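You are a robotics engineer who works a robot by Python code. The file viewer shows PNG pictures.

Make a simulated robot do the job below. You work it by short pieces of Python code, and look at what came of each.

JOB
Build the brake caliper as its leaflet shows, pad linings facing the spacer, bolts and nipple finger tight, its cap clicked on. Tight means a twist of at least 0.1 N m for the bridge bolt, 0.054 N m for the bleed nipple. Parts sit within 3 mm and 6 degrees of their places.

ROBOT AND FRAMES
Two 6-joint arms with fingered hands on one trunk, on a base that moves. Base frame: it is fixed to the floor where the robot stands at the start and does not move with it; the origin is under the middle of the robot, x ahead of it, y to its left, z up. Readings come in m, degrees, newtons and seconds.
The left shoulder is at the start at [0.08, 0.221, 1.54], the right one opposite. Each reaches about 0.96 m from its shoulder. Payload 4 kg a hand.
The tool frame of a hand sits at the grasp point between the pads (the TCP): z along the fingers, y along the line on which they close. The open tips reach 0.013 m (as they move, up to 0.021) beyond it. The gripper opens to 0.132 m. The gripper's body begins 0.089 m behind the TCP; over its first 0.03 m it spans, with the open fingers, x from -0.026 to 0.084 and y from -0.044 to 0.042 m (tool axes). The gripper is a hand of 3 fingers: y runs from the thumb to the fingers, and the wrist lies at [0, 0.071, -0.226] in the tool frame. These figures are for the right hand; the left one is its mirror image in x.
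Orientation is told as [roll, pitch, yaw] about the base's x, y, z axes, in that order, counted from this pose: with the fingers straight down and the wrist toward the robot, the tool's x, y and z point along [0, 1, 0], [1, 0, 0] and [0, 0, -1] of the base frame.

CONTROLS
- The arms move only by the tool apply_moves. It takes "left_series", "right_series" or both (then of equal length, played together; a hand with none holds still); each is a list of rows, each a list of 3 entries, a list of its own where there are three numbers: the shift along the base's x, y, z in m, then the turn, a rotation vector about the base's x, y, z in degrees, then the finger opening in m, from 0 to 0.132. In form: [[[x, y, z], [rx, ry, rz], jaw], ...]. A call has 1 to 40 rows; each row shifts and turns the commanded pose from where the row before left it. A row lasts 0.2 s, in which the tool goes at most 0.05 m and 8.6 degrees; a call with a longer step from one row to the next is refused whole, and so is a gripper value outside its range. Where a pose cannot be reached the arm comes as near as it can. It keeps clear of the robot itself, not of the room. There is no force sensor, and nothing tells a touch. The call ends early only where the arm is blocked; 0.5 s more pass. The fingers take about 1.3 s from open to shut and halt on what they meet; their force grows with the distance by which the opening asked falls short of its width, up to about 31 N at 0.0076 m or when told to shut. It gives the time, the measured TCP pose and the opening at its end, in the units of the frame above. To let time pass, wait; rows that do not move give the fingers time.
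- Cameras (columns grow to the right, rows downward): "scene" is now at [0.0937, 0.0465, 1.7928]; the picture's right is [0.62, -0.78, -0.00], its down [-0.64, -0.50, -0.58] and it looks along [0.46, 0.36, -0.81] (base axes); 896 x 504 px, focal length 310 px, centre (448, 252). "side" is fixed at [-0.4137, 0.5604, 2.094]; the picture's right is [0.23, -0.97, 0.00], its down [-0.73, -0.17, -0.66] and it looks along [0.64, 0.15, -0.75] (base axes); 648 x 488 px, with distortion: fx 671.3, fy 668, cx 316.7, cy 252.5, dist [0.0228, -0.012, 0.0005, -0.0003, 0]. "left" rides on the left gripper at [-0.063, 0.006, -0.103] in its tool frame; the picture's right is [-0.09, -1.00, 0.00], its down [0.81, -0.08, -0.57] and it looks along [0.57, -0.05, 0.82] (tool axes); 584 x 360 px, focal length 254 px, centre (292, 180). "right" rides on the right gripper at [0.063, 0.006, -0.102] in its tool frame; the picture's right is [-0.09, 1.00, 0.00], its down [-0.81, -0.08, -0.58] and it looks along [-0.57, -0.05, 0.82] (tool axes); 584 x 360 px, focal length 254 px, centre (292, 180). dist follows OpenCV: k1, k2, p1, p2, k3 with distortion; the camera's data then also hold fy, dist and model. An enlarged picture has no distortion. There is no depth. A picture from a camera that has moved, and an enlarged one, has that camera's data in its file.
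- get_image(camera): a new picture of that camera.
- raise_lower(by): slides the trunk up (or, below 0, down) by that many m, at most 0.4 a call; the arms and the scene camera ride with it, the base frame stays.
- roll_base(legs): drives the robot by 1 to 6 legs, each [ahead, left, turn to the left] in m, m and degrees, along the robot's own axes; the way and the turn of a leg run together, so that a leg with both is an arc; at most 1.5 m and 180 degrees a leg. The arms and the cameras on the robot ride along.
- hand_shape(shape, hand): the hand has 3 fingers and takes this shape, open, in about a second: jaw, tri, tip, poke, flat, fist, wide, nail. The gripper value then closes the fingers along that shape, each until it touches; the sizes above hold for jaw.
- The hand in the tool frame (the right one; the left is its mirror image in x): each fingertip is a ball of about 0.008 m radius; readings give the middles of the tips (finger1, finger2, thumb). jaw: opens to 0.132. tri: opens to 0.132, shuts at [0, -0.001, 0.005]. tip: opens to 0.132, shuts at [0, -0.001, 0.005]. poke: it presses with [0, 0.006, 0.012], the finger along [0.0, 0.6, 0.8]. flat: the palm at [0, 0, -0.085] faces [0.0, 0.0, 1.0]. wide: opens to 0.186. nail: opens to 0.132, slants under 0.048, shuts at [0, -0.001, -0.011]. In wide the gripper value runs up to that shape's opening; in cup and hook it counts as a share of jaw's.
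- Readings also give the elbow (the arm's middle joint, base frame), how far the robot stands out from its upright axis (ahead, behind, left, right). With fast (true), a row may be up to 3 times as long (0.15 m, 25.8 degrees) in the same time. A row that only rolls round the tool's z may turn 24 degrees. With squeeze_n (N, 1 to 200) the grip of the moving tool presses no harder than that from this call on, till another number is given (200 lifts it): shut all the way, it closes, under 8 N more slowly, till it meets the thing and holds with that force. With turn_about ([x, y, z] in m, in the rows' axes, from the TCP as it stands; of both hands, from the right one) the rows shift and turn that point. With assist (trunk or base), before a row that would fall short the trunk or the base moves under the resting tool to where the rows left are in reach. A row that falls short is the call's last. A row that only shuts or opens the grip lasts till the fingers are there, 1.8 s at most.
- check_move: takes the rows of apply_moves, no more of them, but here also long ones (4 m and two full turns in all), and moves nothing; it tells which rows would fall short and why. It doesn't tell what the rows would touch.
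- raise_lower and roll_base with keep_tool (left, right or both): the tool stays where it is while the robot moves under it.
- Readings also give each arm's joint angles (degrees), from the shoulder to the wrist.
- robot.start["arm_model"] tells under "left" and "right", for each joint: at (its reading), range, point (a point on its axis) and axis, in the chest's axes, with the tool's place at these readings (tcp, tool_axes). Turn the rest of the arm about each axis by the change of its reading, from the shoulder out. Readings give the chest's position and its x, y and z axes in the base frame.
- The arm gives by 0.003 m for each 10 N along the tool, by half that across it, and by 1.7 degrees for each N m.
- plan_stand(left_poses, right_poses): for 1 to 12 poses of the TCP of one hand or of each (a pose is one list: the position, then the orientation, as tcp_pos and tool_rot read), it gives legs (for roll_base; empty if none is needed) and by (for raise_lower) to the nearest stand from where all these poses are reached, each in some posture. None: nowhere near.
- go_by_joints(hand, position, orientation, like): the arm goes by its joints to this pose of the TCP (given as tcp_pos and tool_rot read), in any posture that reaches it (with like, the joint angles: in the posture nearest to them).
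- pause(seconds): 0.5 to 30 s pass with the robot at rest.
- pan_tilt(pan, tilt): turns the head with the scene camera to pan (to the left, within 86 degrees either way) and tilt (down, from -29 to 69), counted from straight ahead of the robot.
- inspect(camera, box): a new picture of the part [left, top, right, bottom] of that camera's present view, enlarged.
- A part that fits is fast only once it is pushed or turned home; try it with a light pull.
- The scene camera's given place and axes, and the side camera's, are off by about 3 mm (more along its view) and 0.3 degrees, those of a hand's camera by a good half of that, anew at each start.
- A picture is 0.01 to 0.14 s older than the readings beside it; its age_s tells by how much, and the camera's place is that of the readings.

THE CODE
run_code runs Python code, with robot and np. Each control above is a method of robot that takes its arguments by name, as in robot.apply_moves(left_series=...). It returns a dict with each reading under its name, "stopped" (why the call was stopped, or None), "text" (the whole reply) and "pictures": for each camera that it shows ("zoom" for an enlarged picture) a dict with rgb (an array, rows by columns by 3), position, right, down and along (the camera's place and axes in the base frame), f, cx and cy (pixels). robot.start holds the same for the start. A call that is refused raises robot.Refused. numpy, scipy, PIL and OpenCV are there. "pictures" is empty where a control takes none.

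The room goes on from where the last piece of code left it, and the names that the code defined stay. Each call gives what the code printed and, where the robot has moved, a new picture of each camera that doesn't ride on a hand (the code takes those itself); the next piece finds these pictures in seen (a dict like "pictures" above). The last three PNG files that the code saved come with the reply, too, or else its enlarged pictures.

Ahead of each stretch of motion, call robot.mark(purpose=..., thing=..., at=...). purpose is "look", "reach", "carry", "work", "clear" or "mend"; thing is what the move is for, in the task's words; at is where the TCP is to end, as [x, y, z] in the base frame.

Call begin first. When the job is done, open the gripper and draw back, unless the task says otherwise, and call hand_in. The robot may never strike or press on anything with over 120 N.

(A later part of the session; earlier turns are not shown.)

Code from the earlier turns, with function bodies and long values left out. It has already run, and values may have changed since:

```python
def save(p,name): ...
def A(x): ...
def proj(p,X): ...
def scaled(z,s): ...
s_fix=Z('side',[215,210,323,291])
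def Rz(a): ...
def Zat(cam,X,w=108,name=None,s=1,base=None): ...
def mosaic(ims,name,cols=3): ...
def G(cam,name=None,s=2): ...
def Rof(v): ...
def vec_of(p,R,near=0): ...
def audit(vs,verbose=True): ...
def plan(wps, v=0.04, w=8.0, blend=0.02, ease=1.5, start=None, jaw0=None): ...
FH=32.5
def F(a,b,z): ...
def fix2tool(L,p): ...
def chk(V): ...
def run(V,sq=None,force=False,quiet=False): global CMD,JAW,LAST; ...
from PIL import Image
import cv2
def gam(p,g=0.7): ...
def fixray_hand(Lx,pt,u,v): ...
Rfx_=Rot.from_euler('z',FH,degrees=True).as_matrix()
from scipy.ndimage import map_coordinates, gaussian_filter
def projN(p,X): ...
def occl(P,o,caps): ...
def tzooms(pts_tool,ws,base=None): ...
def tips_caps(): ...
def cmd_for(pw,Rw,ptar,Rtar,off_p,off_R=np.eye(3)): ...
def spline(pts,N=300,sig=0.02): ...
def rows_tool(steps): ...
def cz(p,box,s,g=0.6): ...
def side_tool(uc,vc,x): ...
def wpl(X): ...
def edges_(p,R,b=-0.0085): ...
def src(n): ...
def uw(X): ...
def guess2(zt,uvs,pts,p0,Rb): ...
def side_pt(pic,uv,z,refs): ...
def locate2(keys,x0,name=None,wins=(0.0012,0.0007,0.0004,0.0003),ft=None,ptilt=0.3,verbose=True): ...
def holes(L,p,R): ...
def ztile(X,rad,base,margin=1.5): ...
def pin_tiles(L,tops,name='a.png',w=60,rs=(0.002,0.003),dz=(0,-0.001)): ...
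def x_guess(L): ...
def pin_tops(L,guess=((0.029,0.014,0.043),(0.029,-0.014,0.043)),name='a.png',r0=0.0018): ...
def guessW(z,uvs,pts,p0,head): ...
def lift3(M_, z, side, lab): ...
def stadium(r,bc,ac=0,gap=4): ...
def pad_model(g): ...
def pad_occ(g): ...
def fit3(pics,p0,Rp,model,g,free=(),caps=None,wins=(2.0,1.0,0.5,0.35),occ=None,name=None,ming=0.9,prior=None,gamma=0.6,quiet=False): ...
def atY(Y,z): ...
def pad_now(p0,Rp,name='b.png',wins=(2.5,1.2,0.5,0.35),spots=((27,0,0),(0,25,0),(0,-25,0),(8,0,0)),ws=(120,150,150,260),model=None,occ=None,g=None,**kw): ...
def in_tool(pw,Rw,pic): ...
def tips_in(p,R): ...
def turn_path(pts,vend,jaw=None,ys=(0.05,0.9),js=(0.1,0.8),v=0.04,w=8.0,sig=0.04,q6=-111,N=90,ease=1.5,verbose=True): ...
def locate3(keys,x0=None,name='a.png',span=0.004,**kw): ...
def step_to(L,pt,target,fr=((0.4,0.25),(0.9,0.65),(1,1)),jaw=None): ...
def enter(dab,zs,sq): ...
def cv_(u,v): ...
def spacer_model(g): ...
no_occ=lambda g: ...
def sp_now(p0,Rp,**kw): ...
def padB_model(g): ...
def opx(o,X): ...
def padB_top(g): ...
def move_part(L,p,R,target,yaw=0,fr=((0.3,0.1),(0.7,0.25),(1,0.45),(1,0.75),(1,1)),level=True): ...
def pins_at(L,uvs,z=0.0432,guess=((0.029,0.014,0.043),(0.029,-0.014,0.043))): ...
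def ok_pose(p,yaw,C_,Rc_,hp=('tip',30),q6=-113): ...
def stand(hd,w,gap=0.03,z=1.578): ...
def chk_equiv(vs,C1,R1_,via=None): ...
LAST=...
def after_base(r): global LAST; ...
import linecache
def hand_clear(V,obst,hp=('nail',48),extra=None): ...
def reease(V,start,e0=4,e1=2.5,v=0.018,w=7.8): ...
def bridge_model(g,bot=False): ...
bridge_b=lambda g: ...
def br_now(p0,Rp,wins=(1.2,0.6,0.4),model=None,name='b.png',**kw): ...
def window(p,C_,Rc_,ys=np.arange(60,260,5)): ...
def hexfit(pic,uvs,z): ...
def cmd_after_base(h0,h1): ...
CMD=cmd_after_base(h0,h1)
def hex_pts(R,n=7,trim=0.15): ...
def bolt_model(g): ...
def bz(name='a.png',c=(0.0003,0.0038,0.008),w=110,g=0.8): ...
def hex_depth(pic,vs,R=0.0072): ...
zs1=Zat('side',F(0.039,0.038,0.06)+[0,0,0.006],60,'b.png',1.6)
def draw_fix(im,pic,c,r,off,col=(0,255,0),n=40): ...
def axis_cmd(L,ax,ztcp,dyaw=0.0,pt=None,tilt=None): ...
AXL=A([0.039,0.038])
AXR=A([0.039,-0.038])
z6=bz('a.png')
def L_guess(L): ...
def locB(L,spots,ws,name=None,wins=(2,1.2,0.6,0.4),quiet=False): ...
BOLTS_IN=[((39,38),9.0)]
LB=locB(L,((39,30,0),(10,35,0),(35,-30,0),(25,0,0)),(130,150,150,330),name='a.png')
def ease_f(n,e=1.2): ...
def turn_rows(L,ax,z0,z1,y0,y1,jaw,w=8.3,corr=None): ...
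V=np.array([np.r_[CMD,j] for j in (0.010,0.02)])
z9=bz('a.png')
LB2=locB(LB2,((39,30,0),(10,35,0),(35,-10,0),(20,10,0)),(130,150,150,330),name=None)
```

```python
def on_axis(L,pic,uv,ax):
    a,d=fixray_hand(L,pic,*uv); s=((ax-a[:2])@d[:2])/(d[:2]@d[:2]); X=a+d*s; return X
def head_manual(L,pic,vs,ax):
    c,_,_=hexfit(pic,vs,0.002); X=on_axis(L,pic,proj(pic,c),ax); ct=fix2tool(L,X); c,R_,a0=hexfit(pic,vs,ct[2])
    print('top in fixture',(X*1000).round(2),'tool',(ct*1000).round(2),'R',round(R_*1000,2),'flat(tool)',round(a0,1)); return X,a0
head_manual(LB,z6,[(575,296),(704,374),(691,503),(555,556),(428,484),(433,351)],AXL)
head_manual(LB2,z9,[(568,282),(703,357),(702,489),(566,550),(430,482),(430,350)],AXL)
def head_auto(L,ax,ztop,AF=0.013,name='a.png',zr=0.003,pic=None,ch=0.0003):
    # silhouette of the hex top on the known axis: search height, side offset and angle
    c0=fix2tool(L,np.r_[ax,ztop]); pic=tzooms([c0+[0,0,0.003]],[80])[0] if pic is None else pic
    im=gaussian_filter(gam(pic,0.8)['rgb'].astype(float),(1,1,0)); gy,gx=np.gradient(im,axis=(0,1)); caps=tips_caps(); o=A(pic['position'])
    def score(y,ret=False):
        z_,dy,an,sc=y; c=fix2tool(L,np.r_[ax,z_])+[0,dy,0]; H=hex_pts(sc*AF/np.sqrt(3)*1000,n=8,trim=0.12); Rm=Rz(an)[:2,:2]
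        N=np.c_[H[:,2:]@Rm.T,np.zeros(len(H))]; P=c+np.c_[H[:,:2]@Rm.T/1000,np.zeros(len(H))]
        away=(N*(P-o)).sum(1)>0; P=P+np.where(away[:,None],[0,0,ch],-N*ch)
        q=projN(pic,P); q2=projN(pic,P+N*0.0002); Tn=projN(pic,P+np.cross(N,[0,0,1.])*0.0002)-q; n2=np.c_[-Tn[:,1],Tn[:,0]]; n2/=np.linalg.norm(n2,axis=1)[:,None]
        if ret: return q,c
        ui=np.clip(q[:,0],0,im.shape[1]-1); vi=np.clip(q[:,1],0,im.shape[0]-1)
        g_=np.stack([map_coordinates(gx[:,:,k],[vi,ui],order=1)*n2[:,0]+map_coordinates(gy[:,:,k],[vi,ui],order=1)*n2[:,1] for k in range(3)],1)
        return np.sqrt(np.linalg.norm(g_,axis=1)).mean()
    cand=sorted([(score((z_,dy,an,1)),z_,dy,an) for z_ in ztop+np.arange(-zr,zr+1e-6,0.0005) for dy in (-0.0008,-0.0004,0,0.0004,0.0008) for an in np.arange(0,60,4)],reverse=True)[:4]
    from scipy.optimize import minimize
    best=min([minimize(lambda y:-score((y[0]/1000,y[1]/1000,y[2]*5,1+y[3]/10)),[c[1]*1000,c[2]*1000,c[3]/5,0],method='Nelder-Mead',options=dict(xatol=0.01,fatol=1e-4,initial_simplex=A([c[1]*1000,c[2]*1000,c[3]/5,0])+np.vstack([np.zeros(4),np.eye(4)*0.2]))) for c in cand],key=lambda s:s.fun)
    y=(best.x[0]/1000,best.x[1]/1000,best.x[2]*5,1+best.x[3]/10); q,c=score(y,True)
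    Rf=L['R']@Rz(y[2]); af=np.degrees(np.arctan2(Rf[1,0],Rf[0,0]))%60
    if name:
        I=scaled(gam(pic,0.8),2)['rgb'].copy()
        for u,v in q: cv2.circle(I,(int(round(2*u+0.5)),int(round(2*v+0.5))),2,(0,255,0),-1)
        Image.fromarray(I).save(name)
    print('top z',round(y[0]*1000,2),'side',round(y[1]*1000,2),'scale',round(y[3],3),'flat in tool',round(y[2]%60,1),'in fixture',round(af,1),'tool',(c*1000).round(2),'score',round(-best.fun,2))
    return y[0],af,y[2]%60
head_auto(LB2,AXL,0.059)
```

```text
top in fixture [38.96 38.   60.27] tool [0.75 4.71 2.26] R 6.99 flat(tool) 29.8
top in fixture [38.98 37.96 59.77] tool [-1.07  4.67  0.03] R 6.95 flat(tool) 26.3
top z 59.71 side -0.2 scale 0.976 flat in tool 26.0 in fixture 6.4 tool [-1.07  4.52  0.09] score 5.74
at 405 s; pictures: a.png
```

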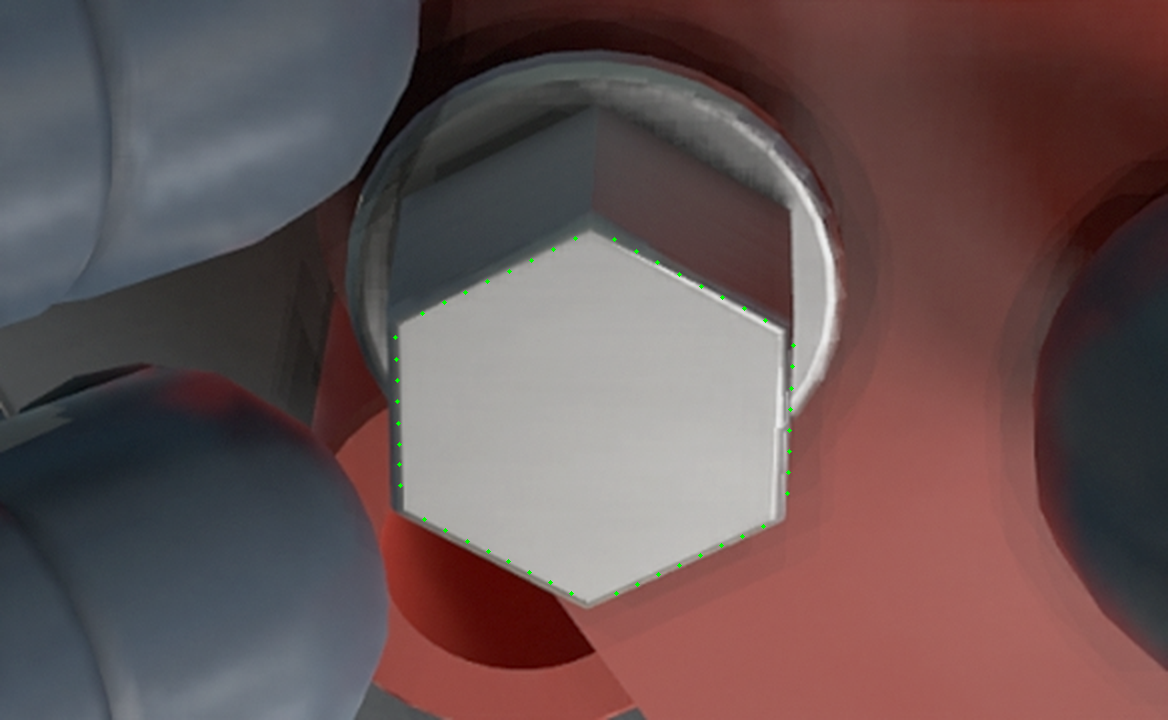

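```python
ptb=A([0.0,0.0046,0.0])
Lg=L_guess(LB); dev=LB2['p']-Lg['p']; print(dev*1000)
corrL=lambda y: -(Rfx_@dev)*(215-y)/120
def cycle(L,ax,corr,zs,ze,y0=215,y1=95,jg=0.003,jo=0.021,sq=10,ret=True,opn=True,force=False):
    if ret:
        Vr=turn_rows(L,ax,ze+0.0008,zs+0.0008,CMD[5],y0,jo,corr=corr); c=axis_cmd(L,ax,zs,y0-L['cmd'][5]); c[:3]+=corr(y0)-corr(L['cmd'][5])
        Vr[-1,6]=0.016
        run(np.vstack([Vr,[np.r_[c,0.009],np.r_[c,jg],np.r_[c,jg]]]),sq=sq,quiet=True,force=force)
    ft0=LAST['left_fingertips']
    V=turn_rows(L,ax,zs,ze,y0,y1,jg,corr=corr); run(V,sq=sq,quiet=True,force=force); ft1=LAST['left_fingertips']
    print('t',LAST['time'],'tips y',[round(f[1]*1000,1) for f in ft0],'->',[round(f[1]*1000,1) for f in ft1],'z',[round(f[2]*1000,1) for f in ft1])
    zg=bz(None)
    if opn: run(np.array([np.r_[CMD,j] for j in (0.012,jo)]),sq=sq,quiet=True,force=force)
    return zg
zg=cycle(LB,AXL,corrL,0.0608,0.0602); save(gam(zg,0.8),'b.png')
SP95=(((39,30,0),(10,35,0),(35,-10,0),(20,10,0)),(130,150,150,330))
LB2=locB(LB2,*SP95); head_auto(LB2,AXL,0.059)
```

```text
[-0.4608  0.5601 -0.777 ]
t 413.7 tips y [10.3, 9.7, -9.8] -> [8.9, 9.2, -9.5] z [3.9, 3.3, 3.1]
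part at [ 15.14 -47.44  16.47] a [-0.8748  0.4841 -0.0176] up [ 0.0255  0.0097 -0.9996] n 170 inl 82 med 0.135 g [18.8  24.15  1.88  9.97  4.45  3.53 12.  ]
tool in fixture [36.26 33.95 61.87] [ 1.2  -0.14 61.06] dev from guess [-0.61  0.02  1.67]
top z 61.08 side 0.25 scale 0.993 flat in tool 23.3 in fixture 7.8 tool [-0.44  5.11  0.88] score 5.85
at 416 s; pictures: scene, side, b.png, a.png
```

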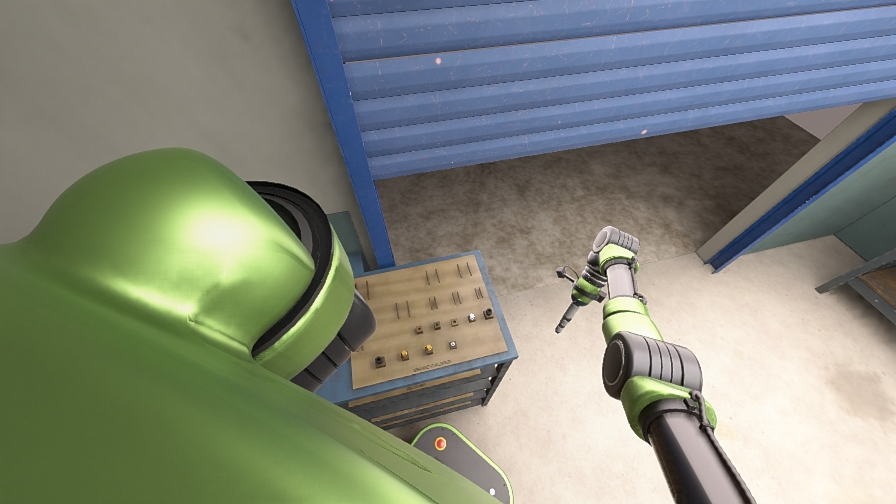

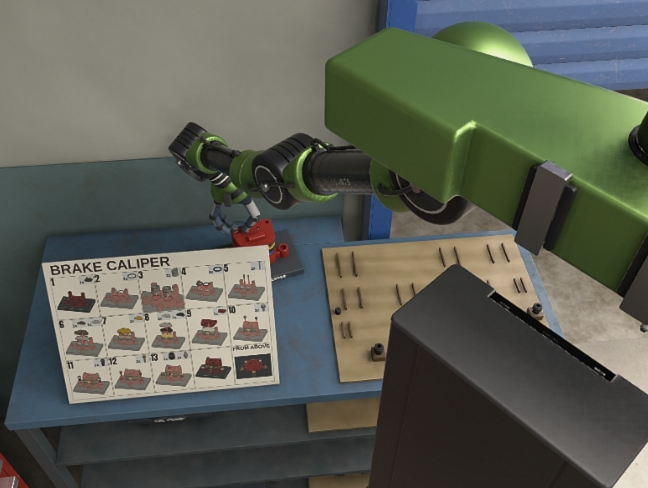

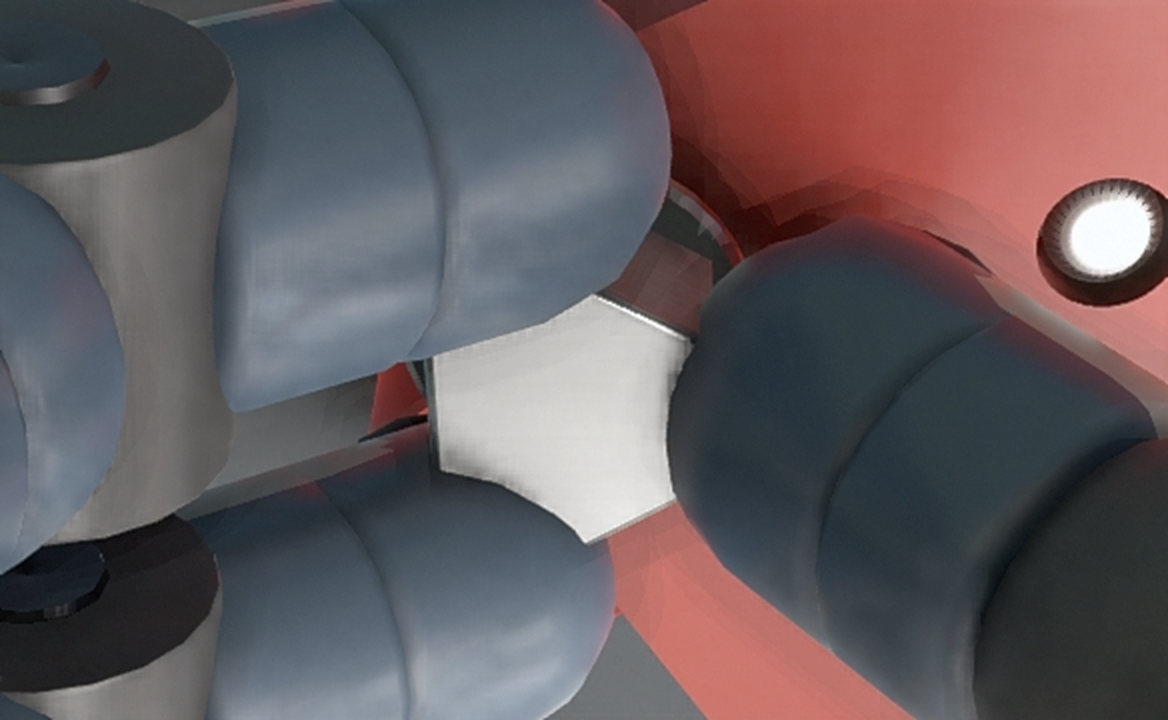

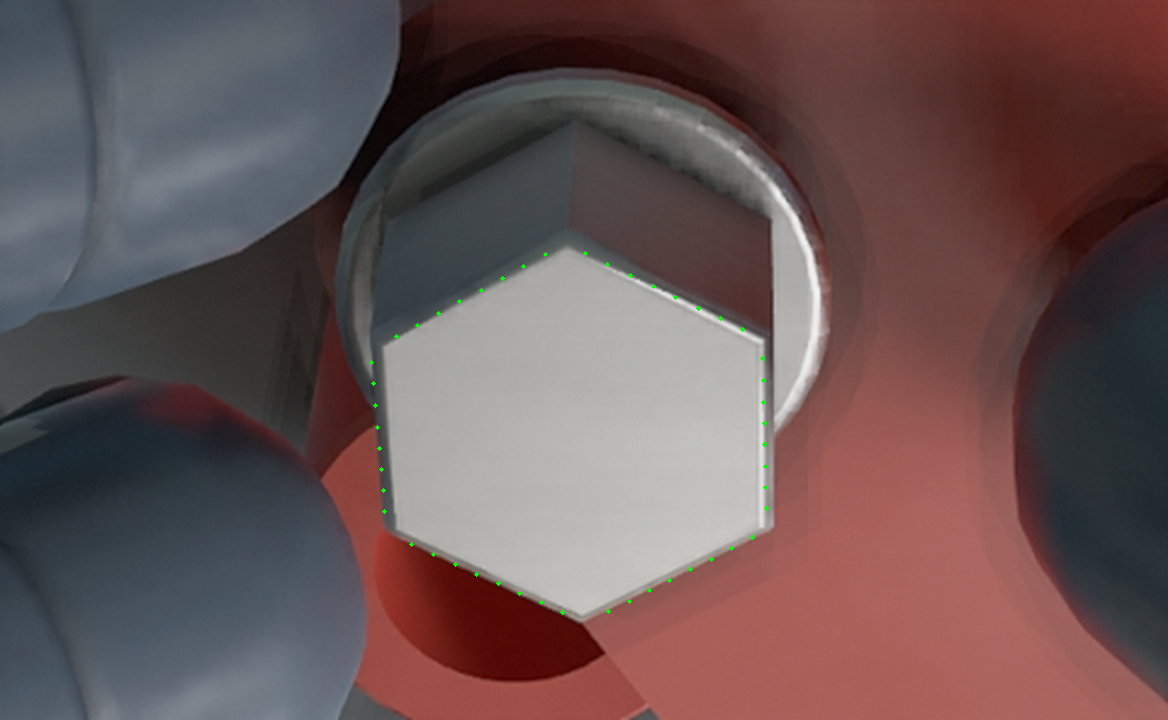

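```python
b=G('left'); save(scaled(gam(b,0.8),2),'a.png')
bz('b.png')
Zat('side',F(0.02,0.0,0.04),w=110,name='c.png',s=2)
print(SP95, BOLTS_IN, AXL, AXR, ptb)
print(vec_of(LB['p'],LB['R'],LB['cmd'][5]-FH), LB['cmd'])
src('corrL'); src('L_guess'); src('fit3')
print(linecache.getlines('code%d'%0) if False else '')
```

```text
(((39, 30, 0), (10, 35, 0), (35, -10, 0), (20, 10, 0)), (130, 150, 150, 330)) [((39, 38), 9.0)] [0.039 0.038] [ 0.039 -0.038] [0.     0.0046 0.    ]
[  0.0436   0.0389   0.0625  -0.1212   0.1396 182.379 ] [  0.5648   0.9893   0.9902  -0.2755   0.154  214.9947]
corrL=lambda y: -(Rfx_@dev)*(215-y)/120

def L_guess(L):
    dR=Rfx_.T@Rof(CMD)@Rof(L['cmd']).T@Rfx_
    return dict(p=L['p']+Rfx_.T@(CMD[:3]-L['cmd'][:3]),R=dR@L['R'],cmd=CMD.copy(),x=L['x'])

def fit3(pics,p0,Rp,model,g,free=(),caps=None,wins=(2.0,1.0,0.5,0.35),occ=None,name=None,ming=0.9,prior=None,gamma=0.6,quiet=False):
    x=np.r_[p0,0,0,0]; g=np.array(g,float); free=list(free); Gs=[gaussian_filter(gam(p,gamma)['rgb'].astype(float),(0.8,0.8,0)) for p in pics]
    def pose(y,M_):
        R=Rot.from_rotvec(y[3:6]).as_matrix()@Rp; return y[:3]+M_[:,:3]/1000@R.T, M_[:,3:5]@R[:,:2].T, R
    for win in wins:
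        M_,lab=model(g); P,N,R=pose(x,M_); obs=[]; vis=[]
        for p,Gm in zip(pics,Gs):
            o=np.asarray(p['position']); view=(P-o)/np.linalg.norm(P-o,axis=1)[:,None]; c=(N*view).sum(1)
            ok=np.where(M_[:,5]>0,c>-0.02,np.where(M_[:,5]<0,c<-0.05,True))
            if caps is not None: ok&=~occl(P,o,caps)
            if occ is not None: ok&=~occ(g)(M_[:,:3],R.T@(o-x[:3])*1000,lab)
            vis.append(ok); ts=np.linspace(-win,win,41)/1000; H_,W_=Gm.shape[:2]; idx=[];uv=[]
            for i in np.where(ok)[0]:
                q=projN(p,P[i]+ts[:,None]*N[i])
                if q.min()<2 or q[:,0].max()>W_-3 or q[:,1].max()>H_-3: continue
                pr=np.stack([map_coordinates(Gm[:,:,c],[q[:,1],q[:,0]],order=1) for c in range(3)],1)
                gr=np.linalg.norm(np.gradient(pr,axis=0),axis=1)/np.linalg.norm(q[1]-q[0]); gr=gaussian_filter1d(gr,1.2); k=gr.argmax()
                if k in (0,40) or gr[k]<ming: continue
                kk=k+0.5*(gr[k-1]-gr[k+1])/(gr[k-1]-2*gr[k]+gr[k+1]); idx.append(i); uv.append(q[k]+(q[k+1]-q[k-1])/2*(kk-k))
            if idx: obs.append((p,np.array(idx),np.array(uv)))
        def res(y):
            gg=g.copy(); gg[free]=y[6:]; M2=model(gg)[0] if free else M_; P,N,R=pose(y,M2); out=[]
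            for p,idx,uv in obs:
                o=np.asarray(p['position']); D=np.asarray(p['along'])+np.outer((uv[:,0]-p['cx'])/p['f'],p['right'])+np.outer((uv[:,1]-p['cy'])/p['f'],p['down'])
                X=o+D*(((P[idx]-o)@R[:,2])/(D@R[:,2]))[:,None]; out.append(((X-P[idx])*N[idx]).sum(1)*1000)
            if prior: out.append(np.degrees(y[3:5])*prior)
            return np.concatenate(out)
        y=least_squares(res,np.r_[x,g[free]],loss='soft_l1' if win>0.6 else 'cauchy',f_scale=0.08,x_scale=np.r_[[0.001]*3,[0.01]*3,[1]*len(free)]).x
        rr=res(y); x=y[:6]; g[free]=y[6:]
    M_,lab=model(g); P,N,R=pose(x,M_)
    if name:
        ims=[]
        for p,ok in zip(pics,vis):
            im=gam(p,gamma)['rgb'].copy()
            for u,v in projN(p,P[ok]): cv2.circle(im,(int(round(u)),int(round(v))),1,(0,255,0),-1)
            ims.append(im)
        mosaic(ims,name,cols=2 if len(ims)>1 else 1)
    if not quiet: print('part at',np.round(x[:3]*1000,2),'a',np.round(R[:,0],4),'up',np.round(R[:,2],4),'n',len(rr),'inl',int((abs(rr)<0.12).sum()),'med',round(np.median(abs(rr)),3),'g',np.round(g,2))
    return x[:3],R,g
at 416 s; pictures: a.png, b.png, c.png
```

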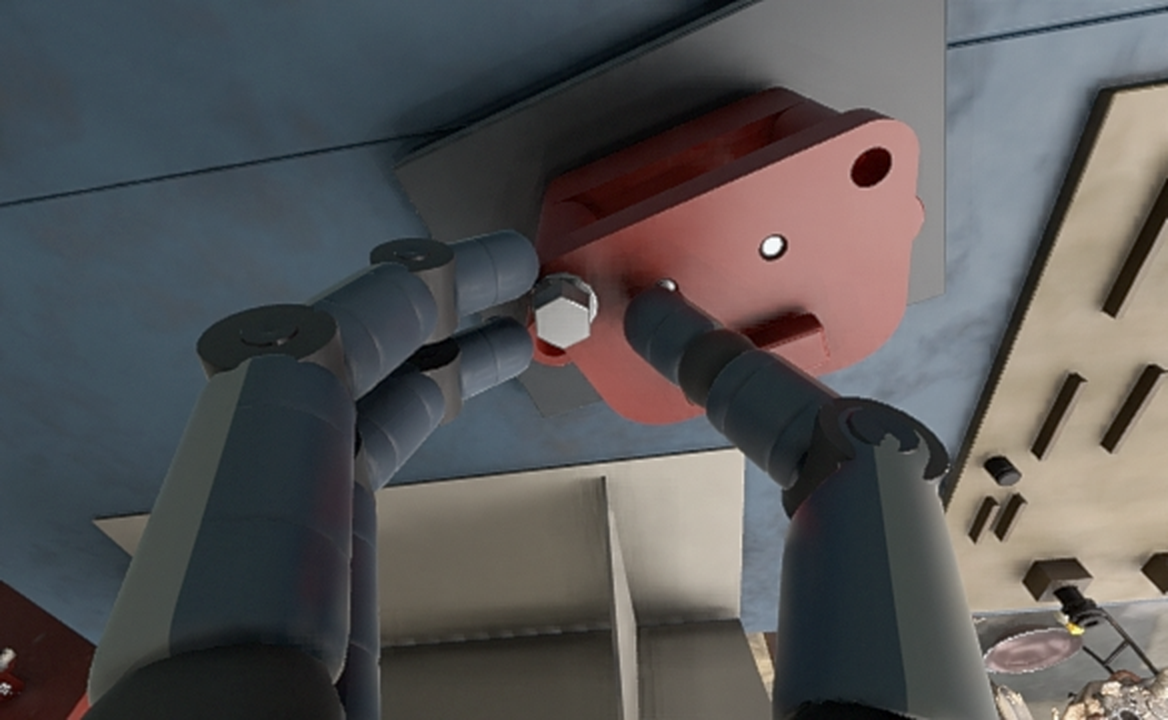

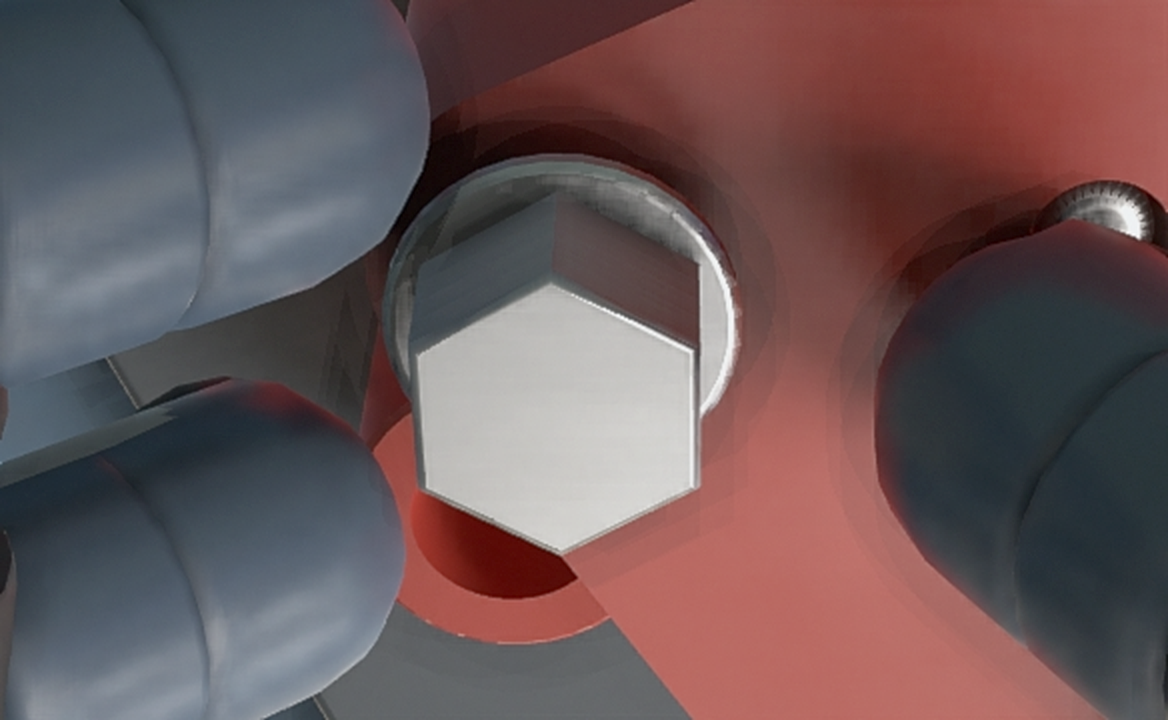

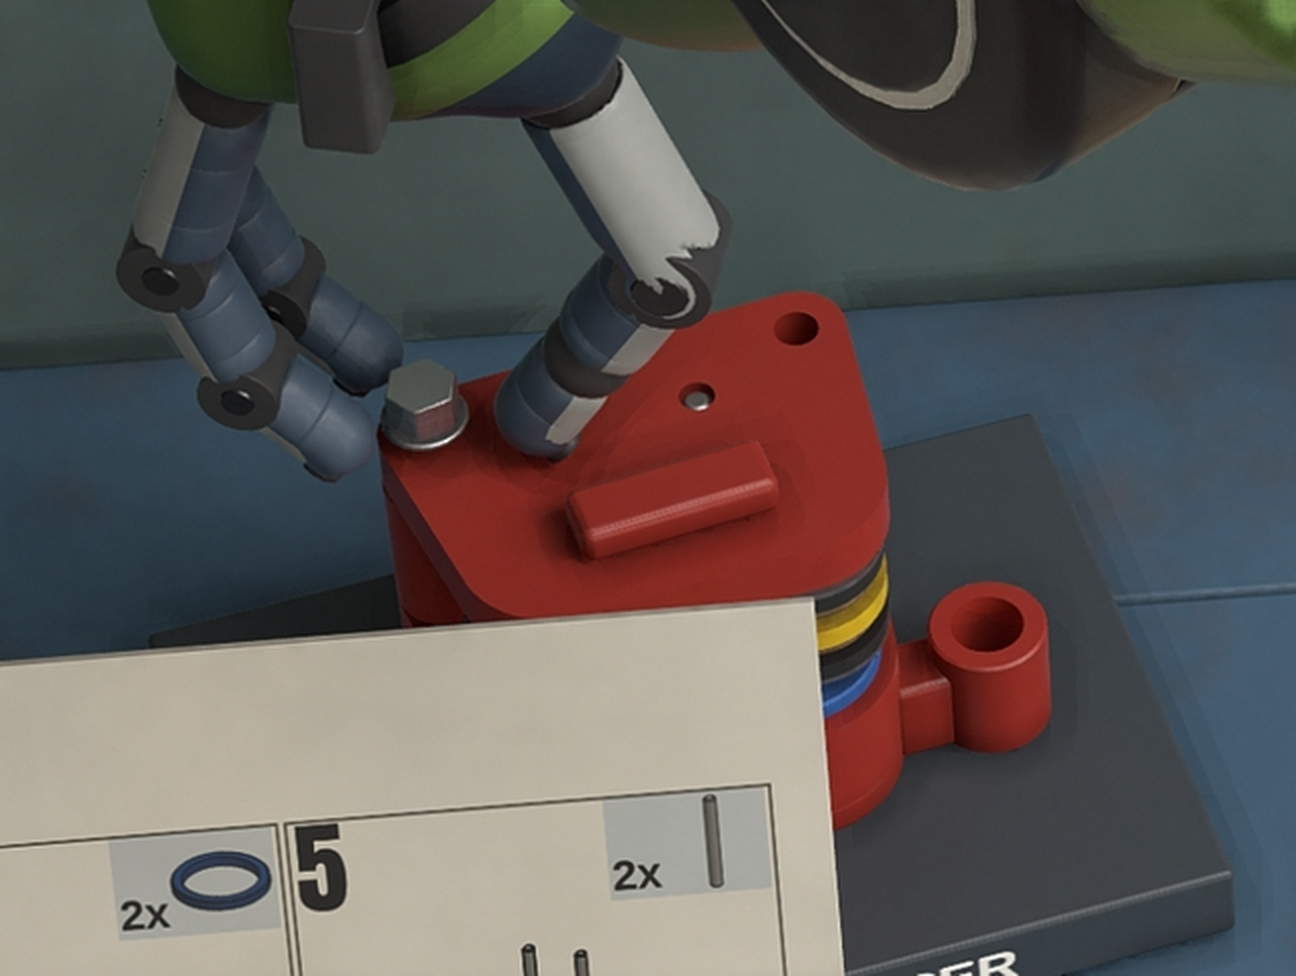

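```python
L1=locB(LB,*SP95,name='a.png',wins=(3,2,1.2,0.6,0.4,0.3))
L2=locB(L1,*SP95,name='a.png',wins=(1.2,0.6,0.4,0.3))
head_auto(L2,AXL,0.0595,name='b.png')
print(dev)
```

```text
part at [ 13.75 -47.29  15.84] a [-0.8664  0.4986 -0.0269] up [ 0.0243 -0.0116 -0.9996] n 315 inl 252 med 0.052 g [18.8  24.15  1.88  9.97  4.45  3.53 12.  ]
tool in fixture [35.71 34.2  60.26] [ 0.12  0.39 60.08] dev from guess [-1.62  0.84 -0.72]
part at [ 13.75 -47.28  15.84] a [-0.8668  0.498  -0.027 ] up [ 0.0241 -0.0123 -0.9996] n 332 inl 266 med 0.055 g [18.8  24.15  1.88  9.97  4.45  3.53 12.  ]
tool in fixture [35.69 34.22 60.24] [ 0.08  0.4  60.12] dev from guess [-0.03  0.02 -0.03]
top z 60.23 side 0.19 scale 0.984 flat in tool 23.3 in fixture 6.8 tool [-0.99  5.12 -0.02] score 6.14
[-0.0005  0.0006 -0.0008]
at 416 s; pictures: a.png, b.png
```

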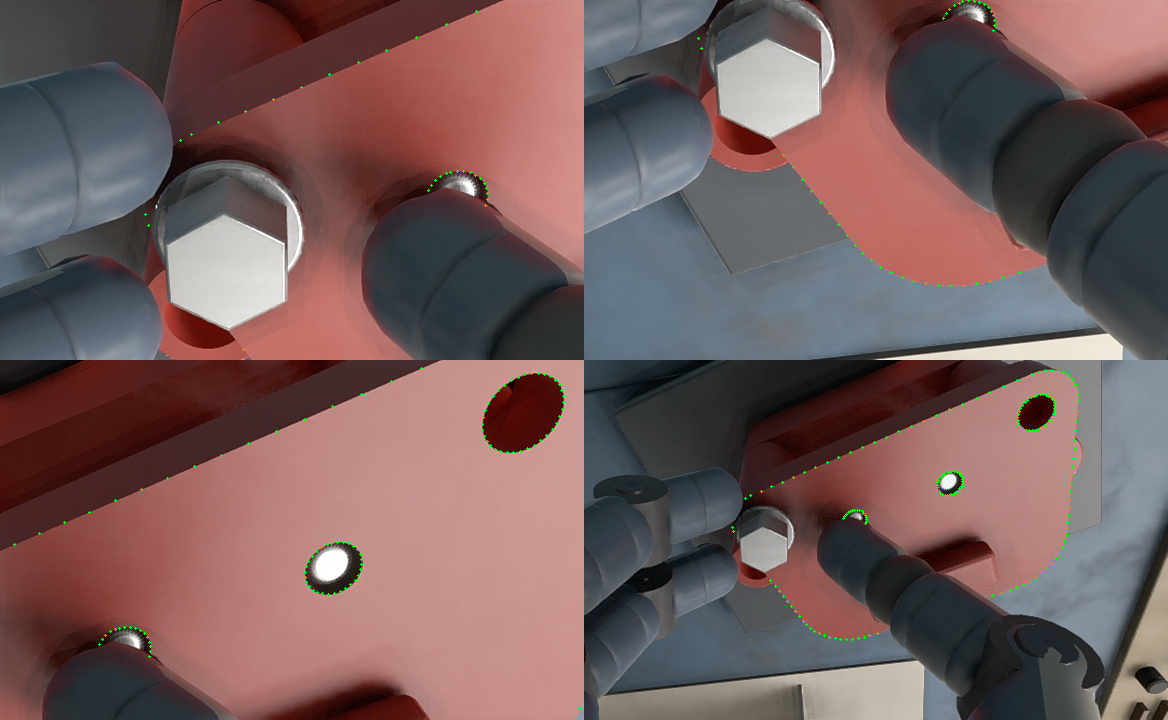

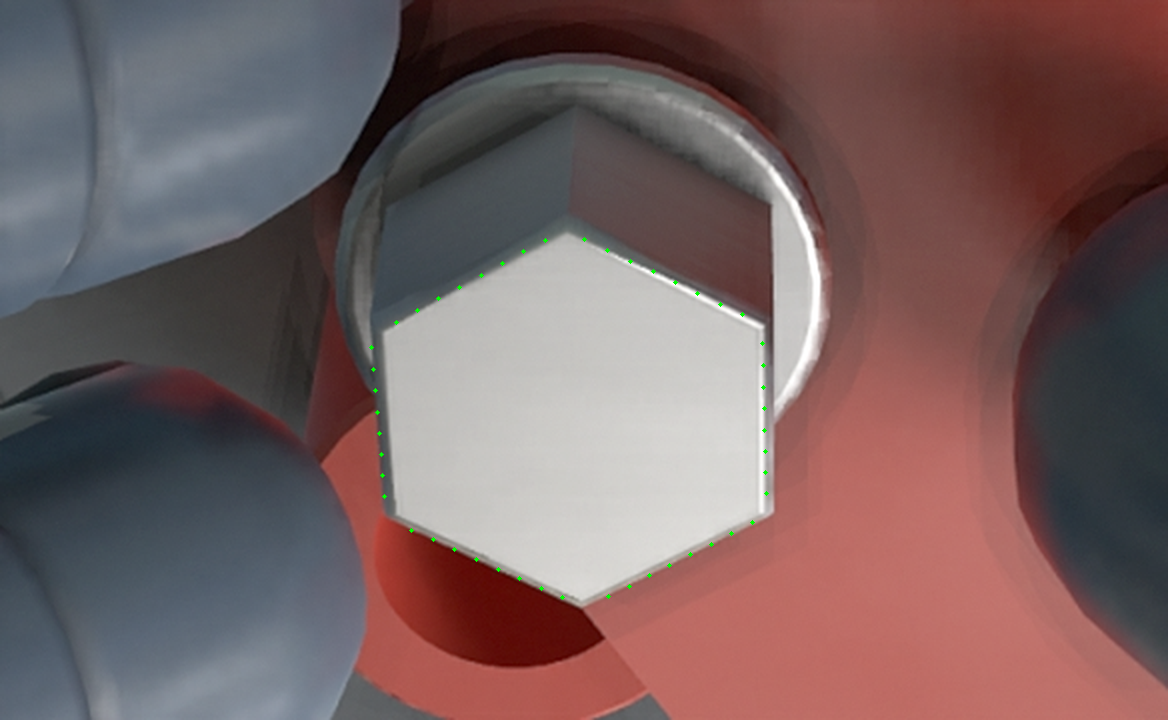

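```python
import linecache
def reproj(src_,dst):
    H,W=dst['rgb'].shape[:2]; v,u=np.mgrid[0:H,0:W]
    D=A(dst['along'])+((u-dst['cx'])/dst['f'])[...,None]*A(dst['right'])+((v-dst['cy'])/dst['f'])[...,None]*A(dst['down'])
    x=D@A(src_['right'])/(D@A(src_['along'])); y=D@A(src_['down'])/(D@A(src_['along']))
    return cv2.remap(src_['rgb'],(src_['cx']+src_['f']*x).astype(np.float32),(src_['cy']+src_['f']*y).astype(np.float32),cv2.INTER_LINEAR)
zn=Zat('side',F(0.02,-0.01,0.03),w=108,s=1)
ims=[zn['rgb']]
names=['s_fix','zs1','zs2','zs3','zs4','zs5','zr1','zP','sz','s2','zc']
for k in names:
    im=reproj(globals()[k],zn).copy(); cv2.putText(im,k,(10,30),0,1,(255,255,0),2); ims.append(im)
mosaic([cv2.resize(i,(432,325)) for i in ims],'a.png',cols=3)
```

```text
at 416 s; pictures: a.png
```

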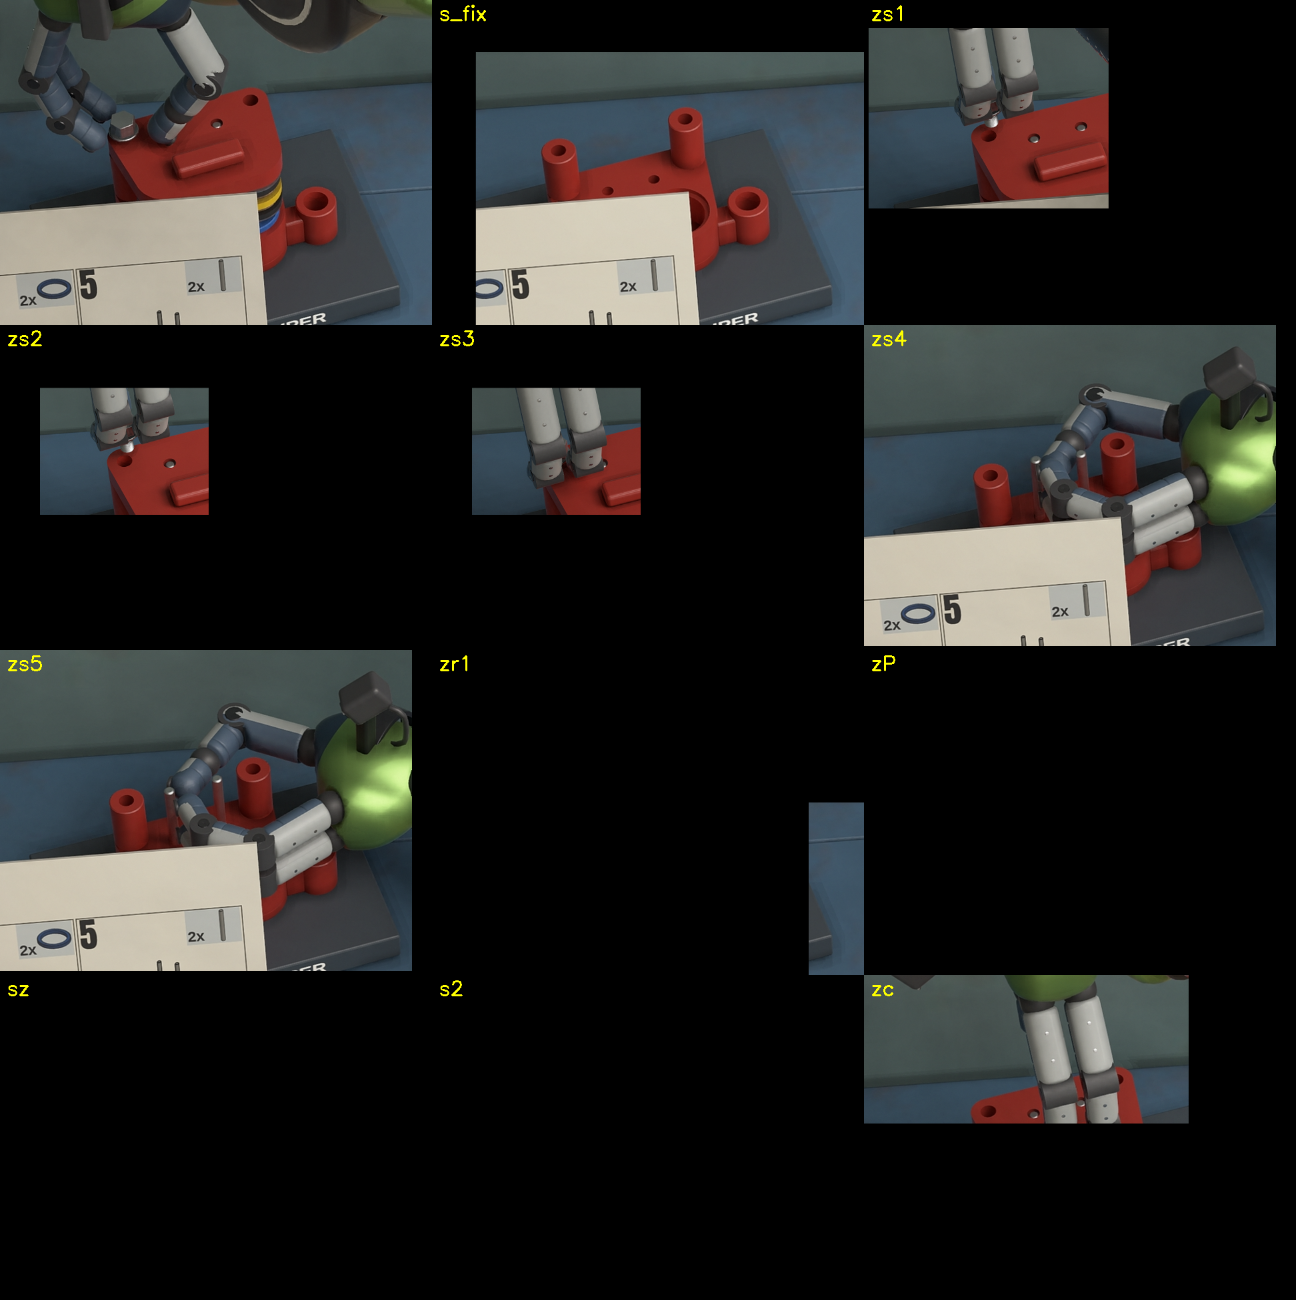

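```python
zq=Zat('side',F(0.02,0.005,0.045),w=54,s=2)
def ana(a,b):
    ga=a.astype(float)[:,:,0]; gb=b.astype(float)[:,:,0]
    return np.clip(np.dstack([ga,gb,gb])*1.4,0,255).astype(np.uint8)
Image.fromarray(ana(zq['rgb'],reproj(zs1,zq))).save('a.png')
Image.fromarray(ana(zn['rgb'],reproj(s_fix,zn))).resize((1296,976)).save('b.png')
save(zq,'c.png')
```

```text
at 416 s; pictures: a.png, b.png, c.png
```

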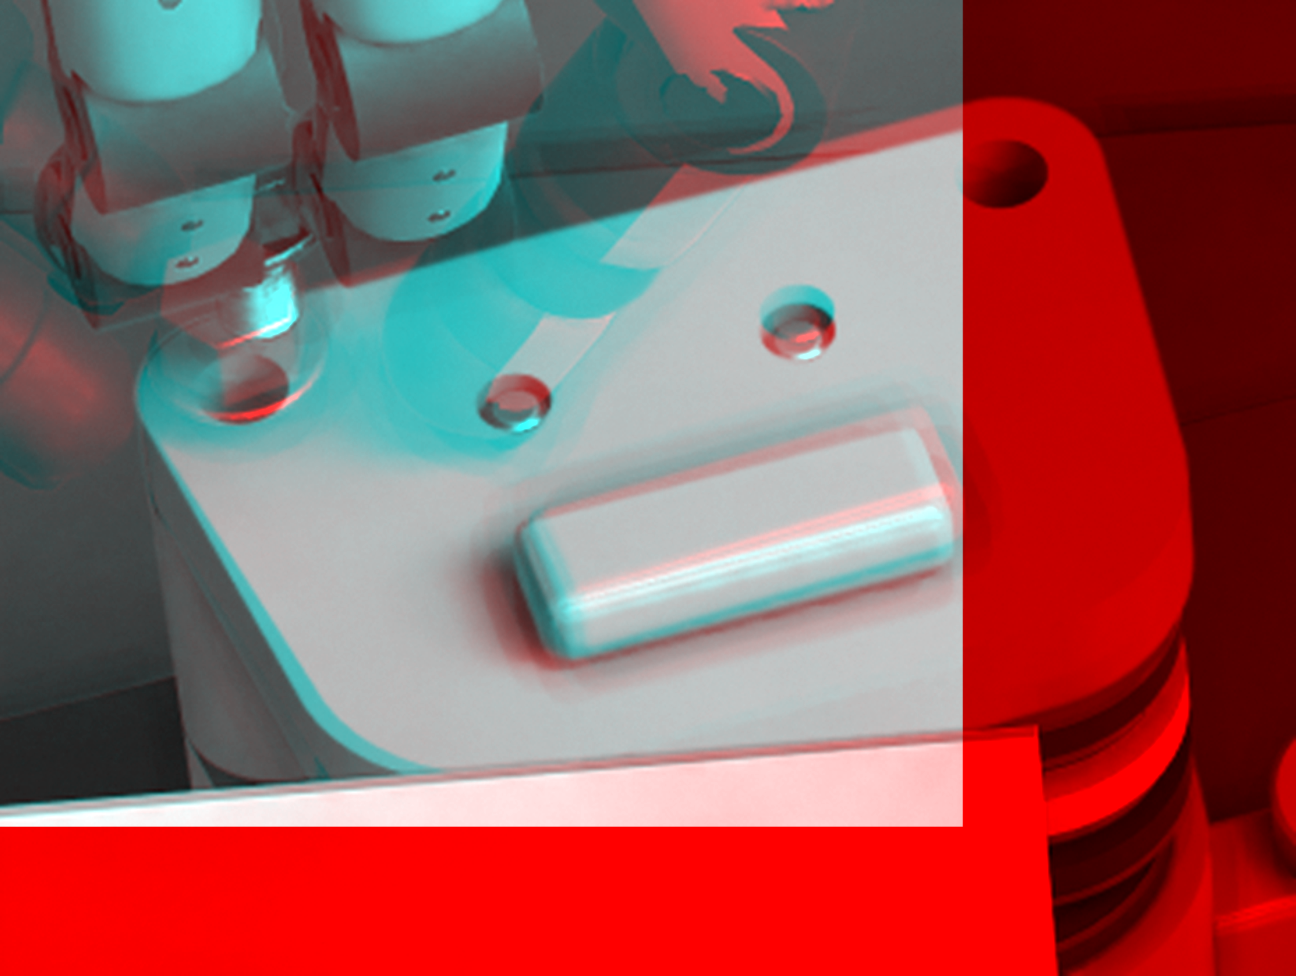

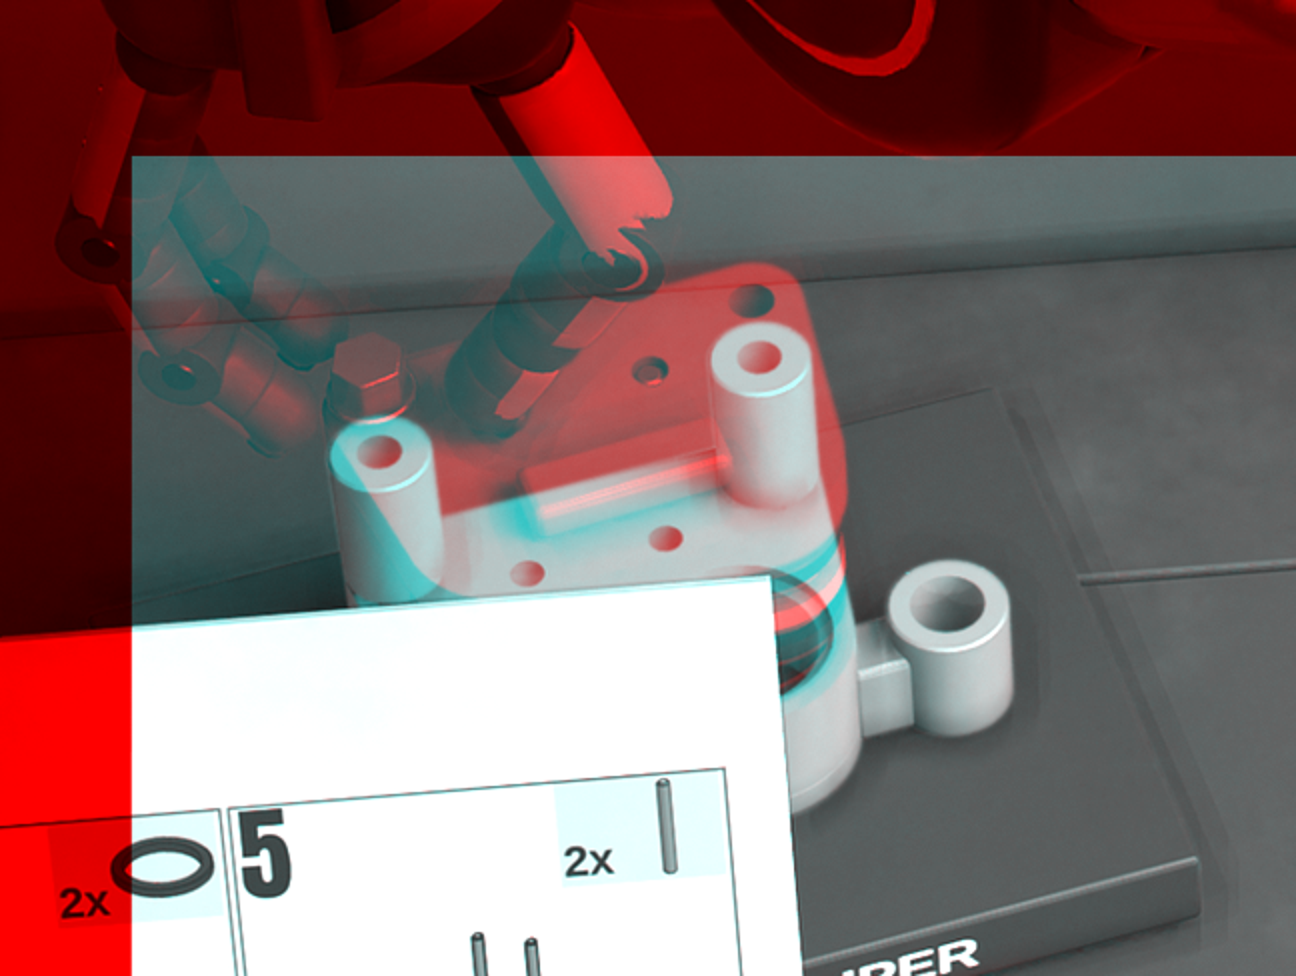

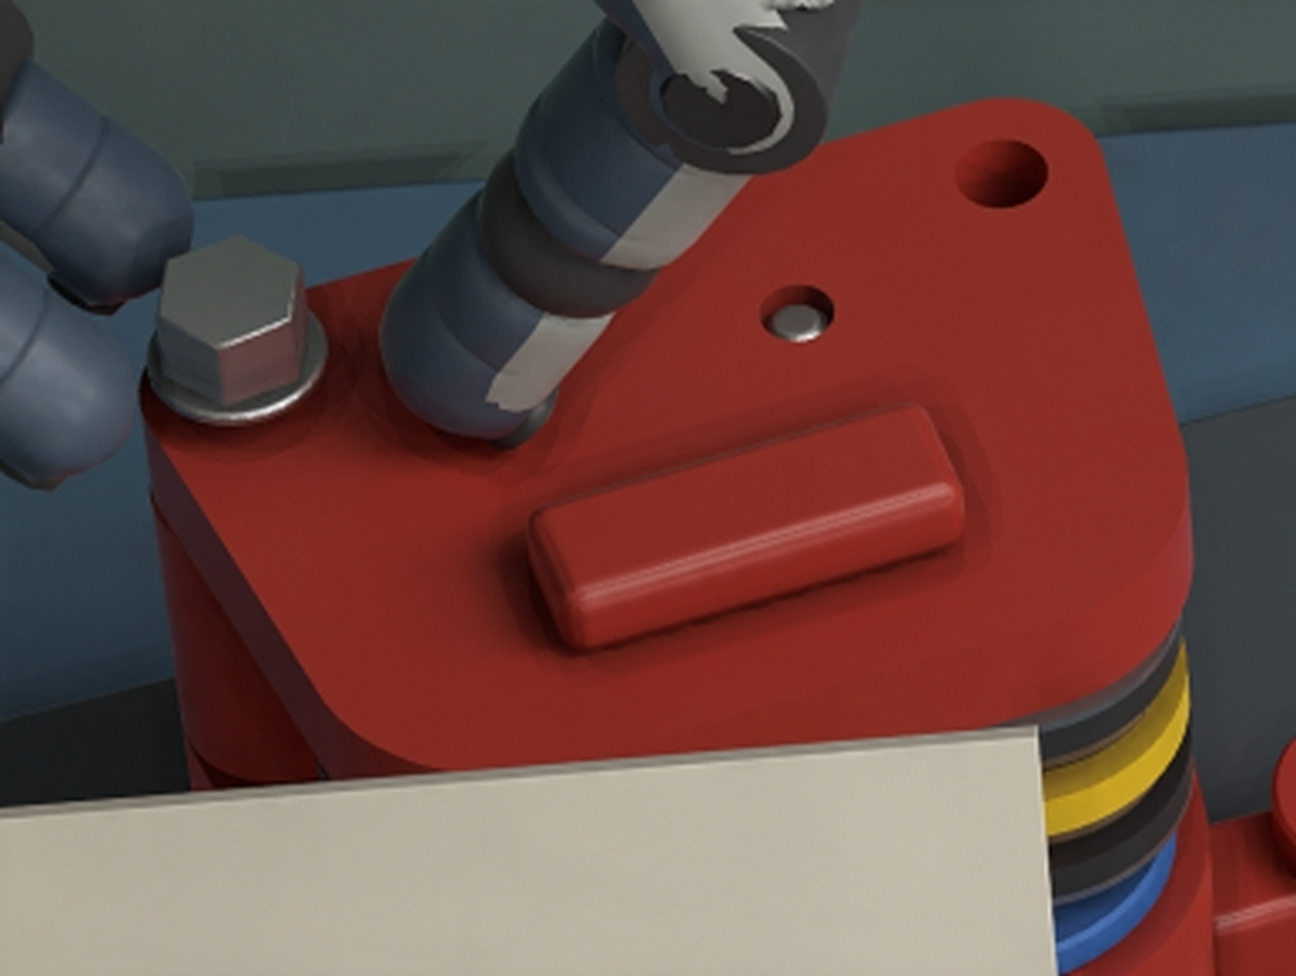

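```python
pb2=A([0.524,0.351,0.914]); yw=111.0; Rg=Rof(np.r_[0,0,0,0,0,yw]); pg=pb2-Rg@A([0.0003,0.0051,0.0005])-[0.001,0,0.0005]
c0=CMD[:3].copy()
V=plan([(c0[0],c0[1],c0[2]+0.022,96,0.023,0,0),(0.568,0.93,1.025,104,0.024,0,0),(0.57,0.74,1.02,125,0.024,0,0),(0.545,0.45,0.975,116,0.024,0,0),(pg[0],pg[1],pg[2]+0.030,yw,0.024,0,0)],v=0.045,blend=0.02,ease=2.5)
print(len(V),audit(V),chk(V)); print(V[:7].round(4))
V2=plan([(c0[0],c0[1],c0[2]+0.022,96,0.023,0,0),(0.568,0.93,1.025,98,0.024,0,0),(0.57,0.74,1.02,103,0.024,0,0),(0.545,0.45,0.975,109,0.024,0,0),(pg[0],pg[1],pg[2]+0.030,yw,0.024,0,0)],v=0.045,blend=0.02,ease=2.5)
print(len(V2),audit(V2),chk(V2)); print(V2[:7].round(4))
zsc=Zat('scene',pb2+[0,0,0.008],80,'b.png',1.2); print(proj(zsc,pb2+[0,0,0.008]))
```

```text
17 {'joint': (0.595, 2), 'elbow': (31.246, 0), 'leaf': (0.058, 3), 'camleaf': (0.212, 5), 'post': (0.052, 8), 'wall': (0.021, 0)} ok
[[  0.5626   0.9801   1.0014   0.0596   0.015   95.7318   0.0222]
 [  0.5649   0.9582   1.0171   0.0002   0.      99.596    0.0234]
 [  0.5681   0.9144   1.0245   0.       0.     105.7144   0.024 ]
 [  0.5686   0.8696   1.0234   0.       0.     110.6724   0.024 ]
 [  0.5691   0.8249   1.0222   0.       0.     115.6189   0.024 ]
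 [  0.5696   0.7801   1.0211   0.       0.     120.5655   0.024 ]
 [  0.5694   0.7354   1.019    0.       0.     124.5622   0.024 ]]
17 {'joint': (-3.199, 3), 'elbow': (31.162, 0), 'leaf': (0.063, 3), 'camleaf': (0.221, 4), 'post': (0.036, 7), 'wall': (0.021, 0)} left hand would fall short: row 3, 4, 5, 6, 7, 8, 9 (row 3: joint 5 at its end (1 is at the shoulder); short by 0.034 m and 1.0 degrees; another posture of the arm reaches the last pose; with assist t
[[  0.5626   0.9801   1.0014   0.0596   0.015   95.6067   0.0222]
 [  0.5649   0.9582   1.0171   0.0002   0.      96.8981   0.0234]
 [  0.5681   0.9144   1.0245   0.       0.      98.4077   0.024 ]
 [  0.5686   0.8696   1.0234   0.       0.      99.5887   0.024 ]
 [  0.5691   0.8249   1.0222   0.       0.     100.7664   0.024 ]
 [  0.5696   0.7801   1.0211   0.       0.     101.9442   0.024 ]
 [  0.5694   0.7354   1.019    0.       0.     103.083    0.024 ]]
[535.1043 305.4234]
at 416 s; pictures: scene, side, b.png
```

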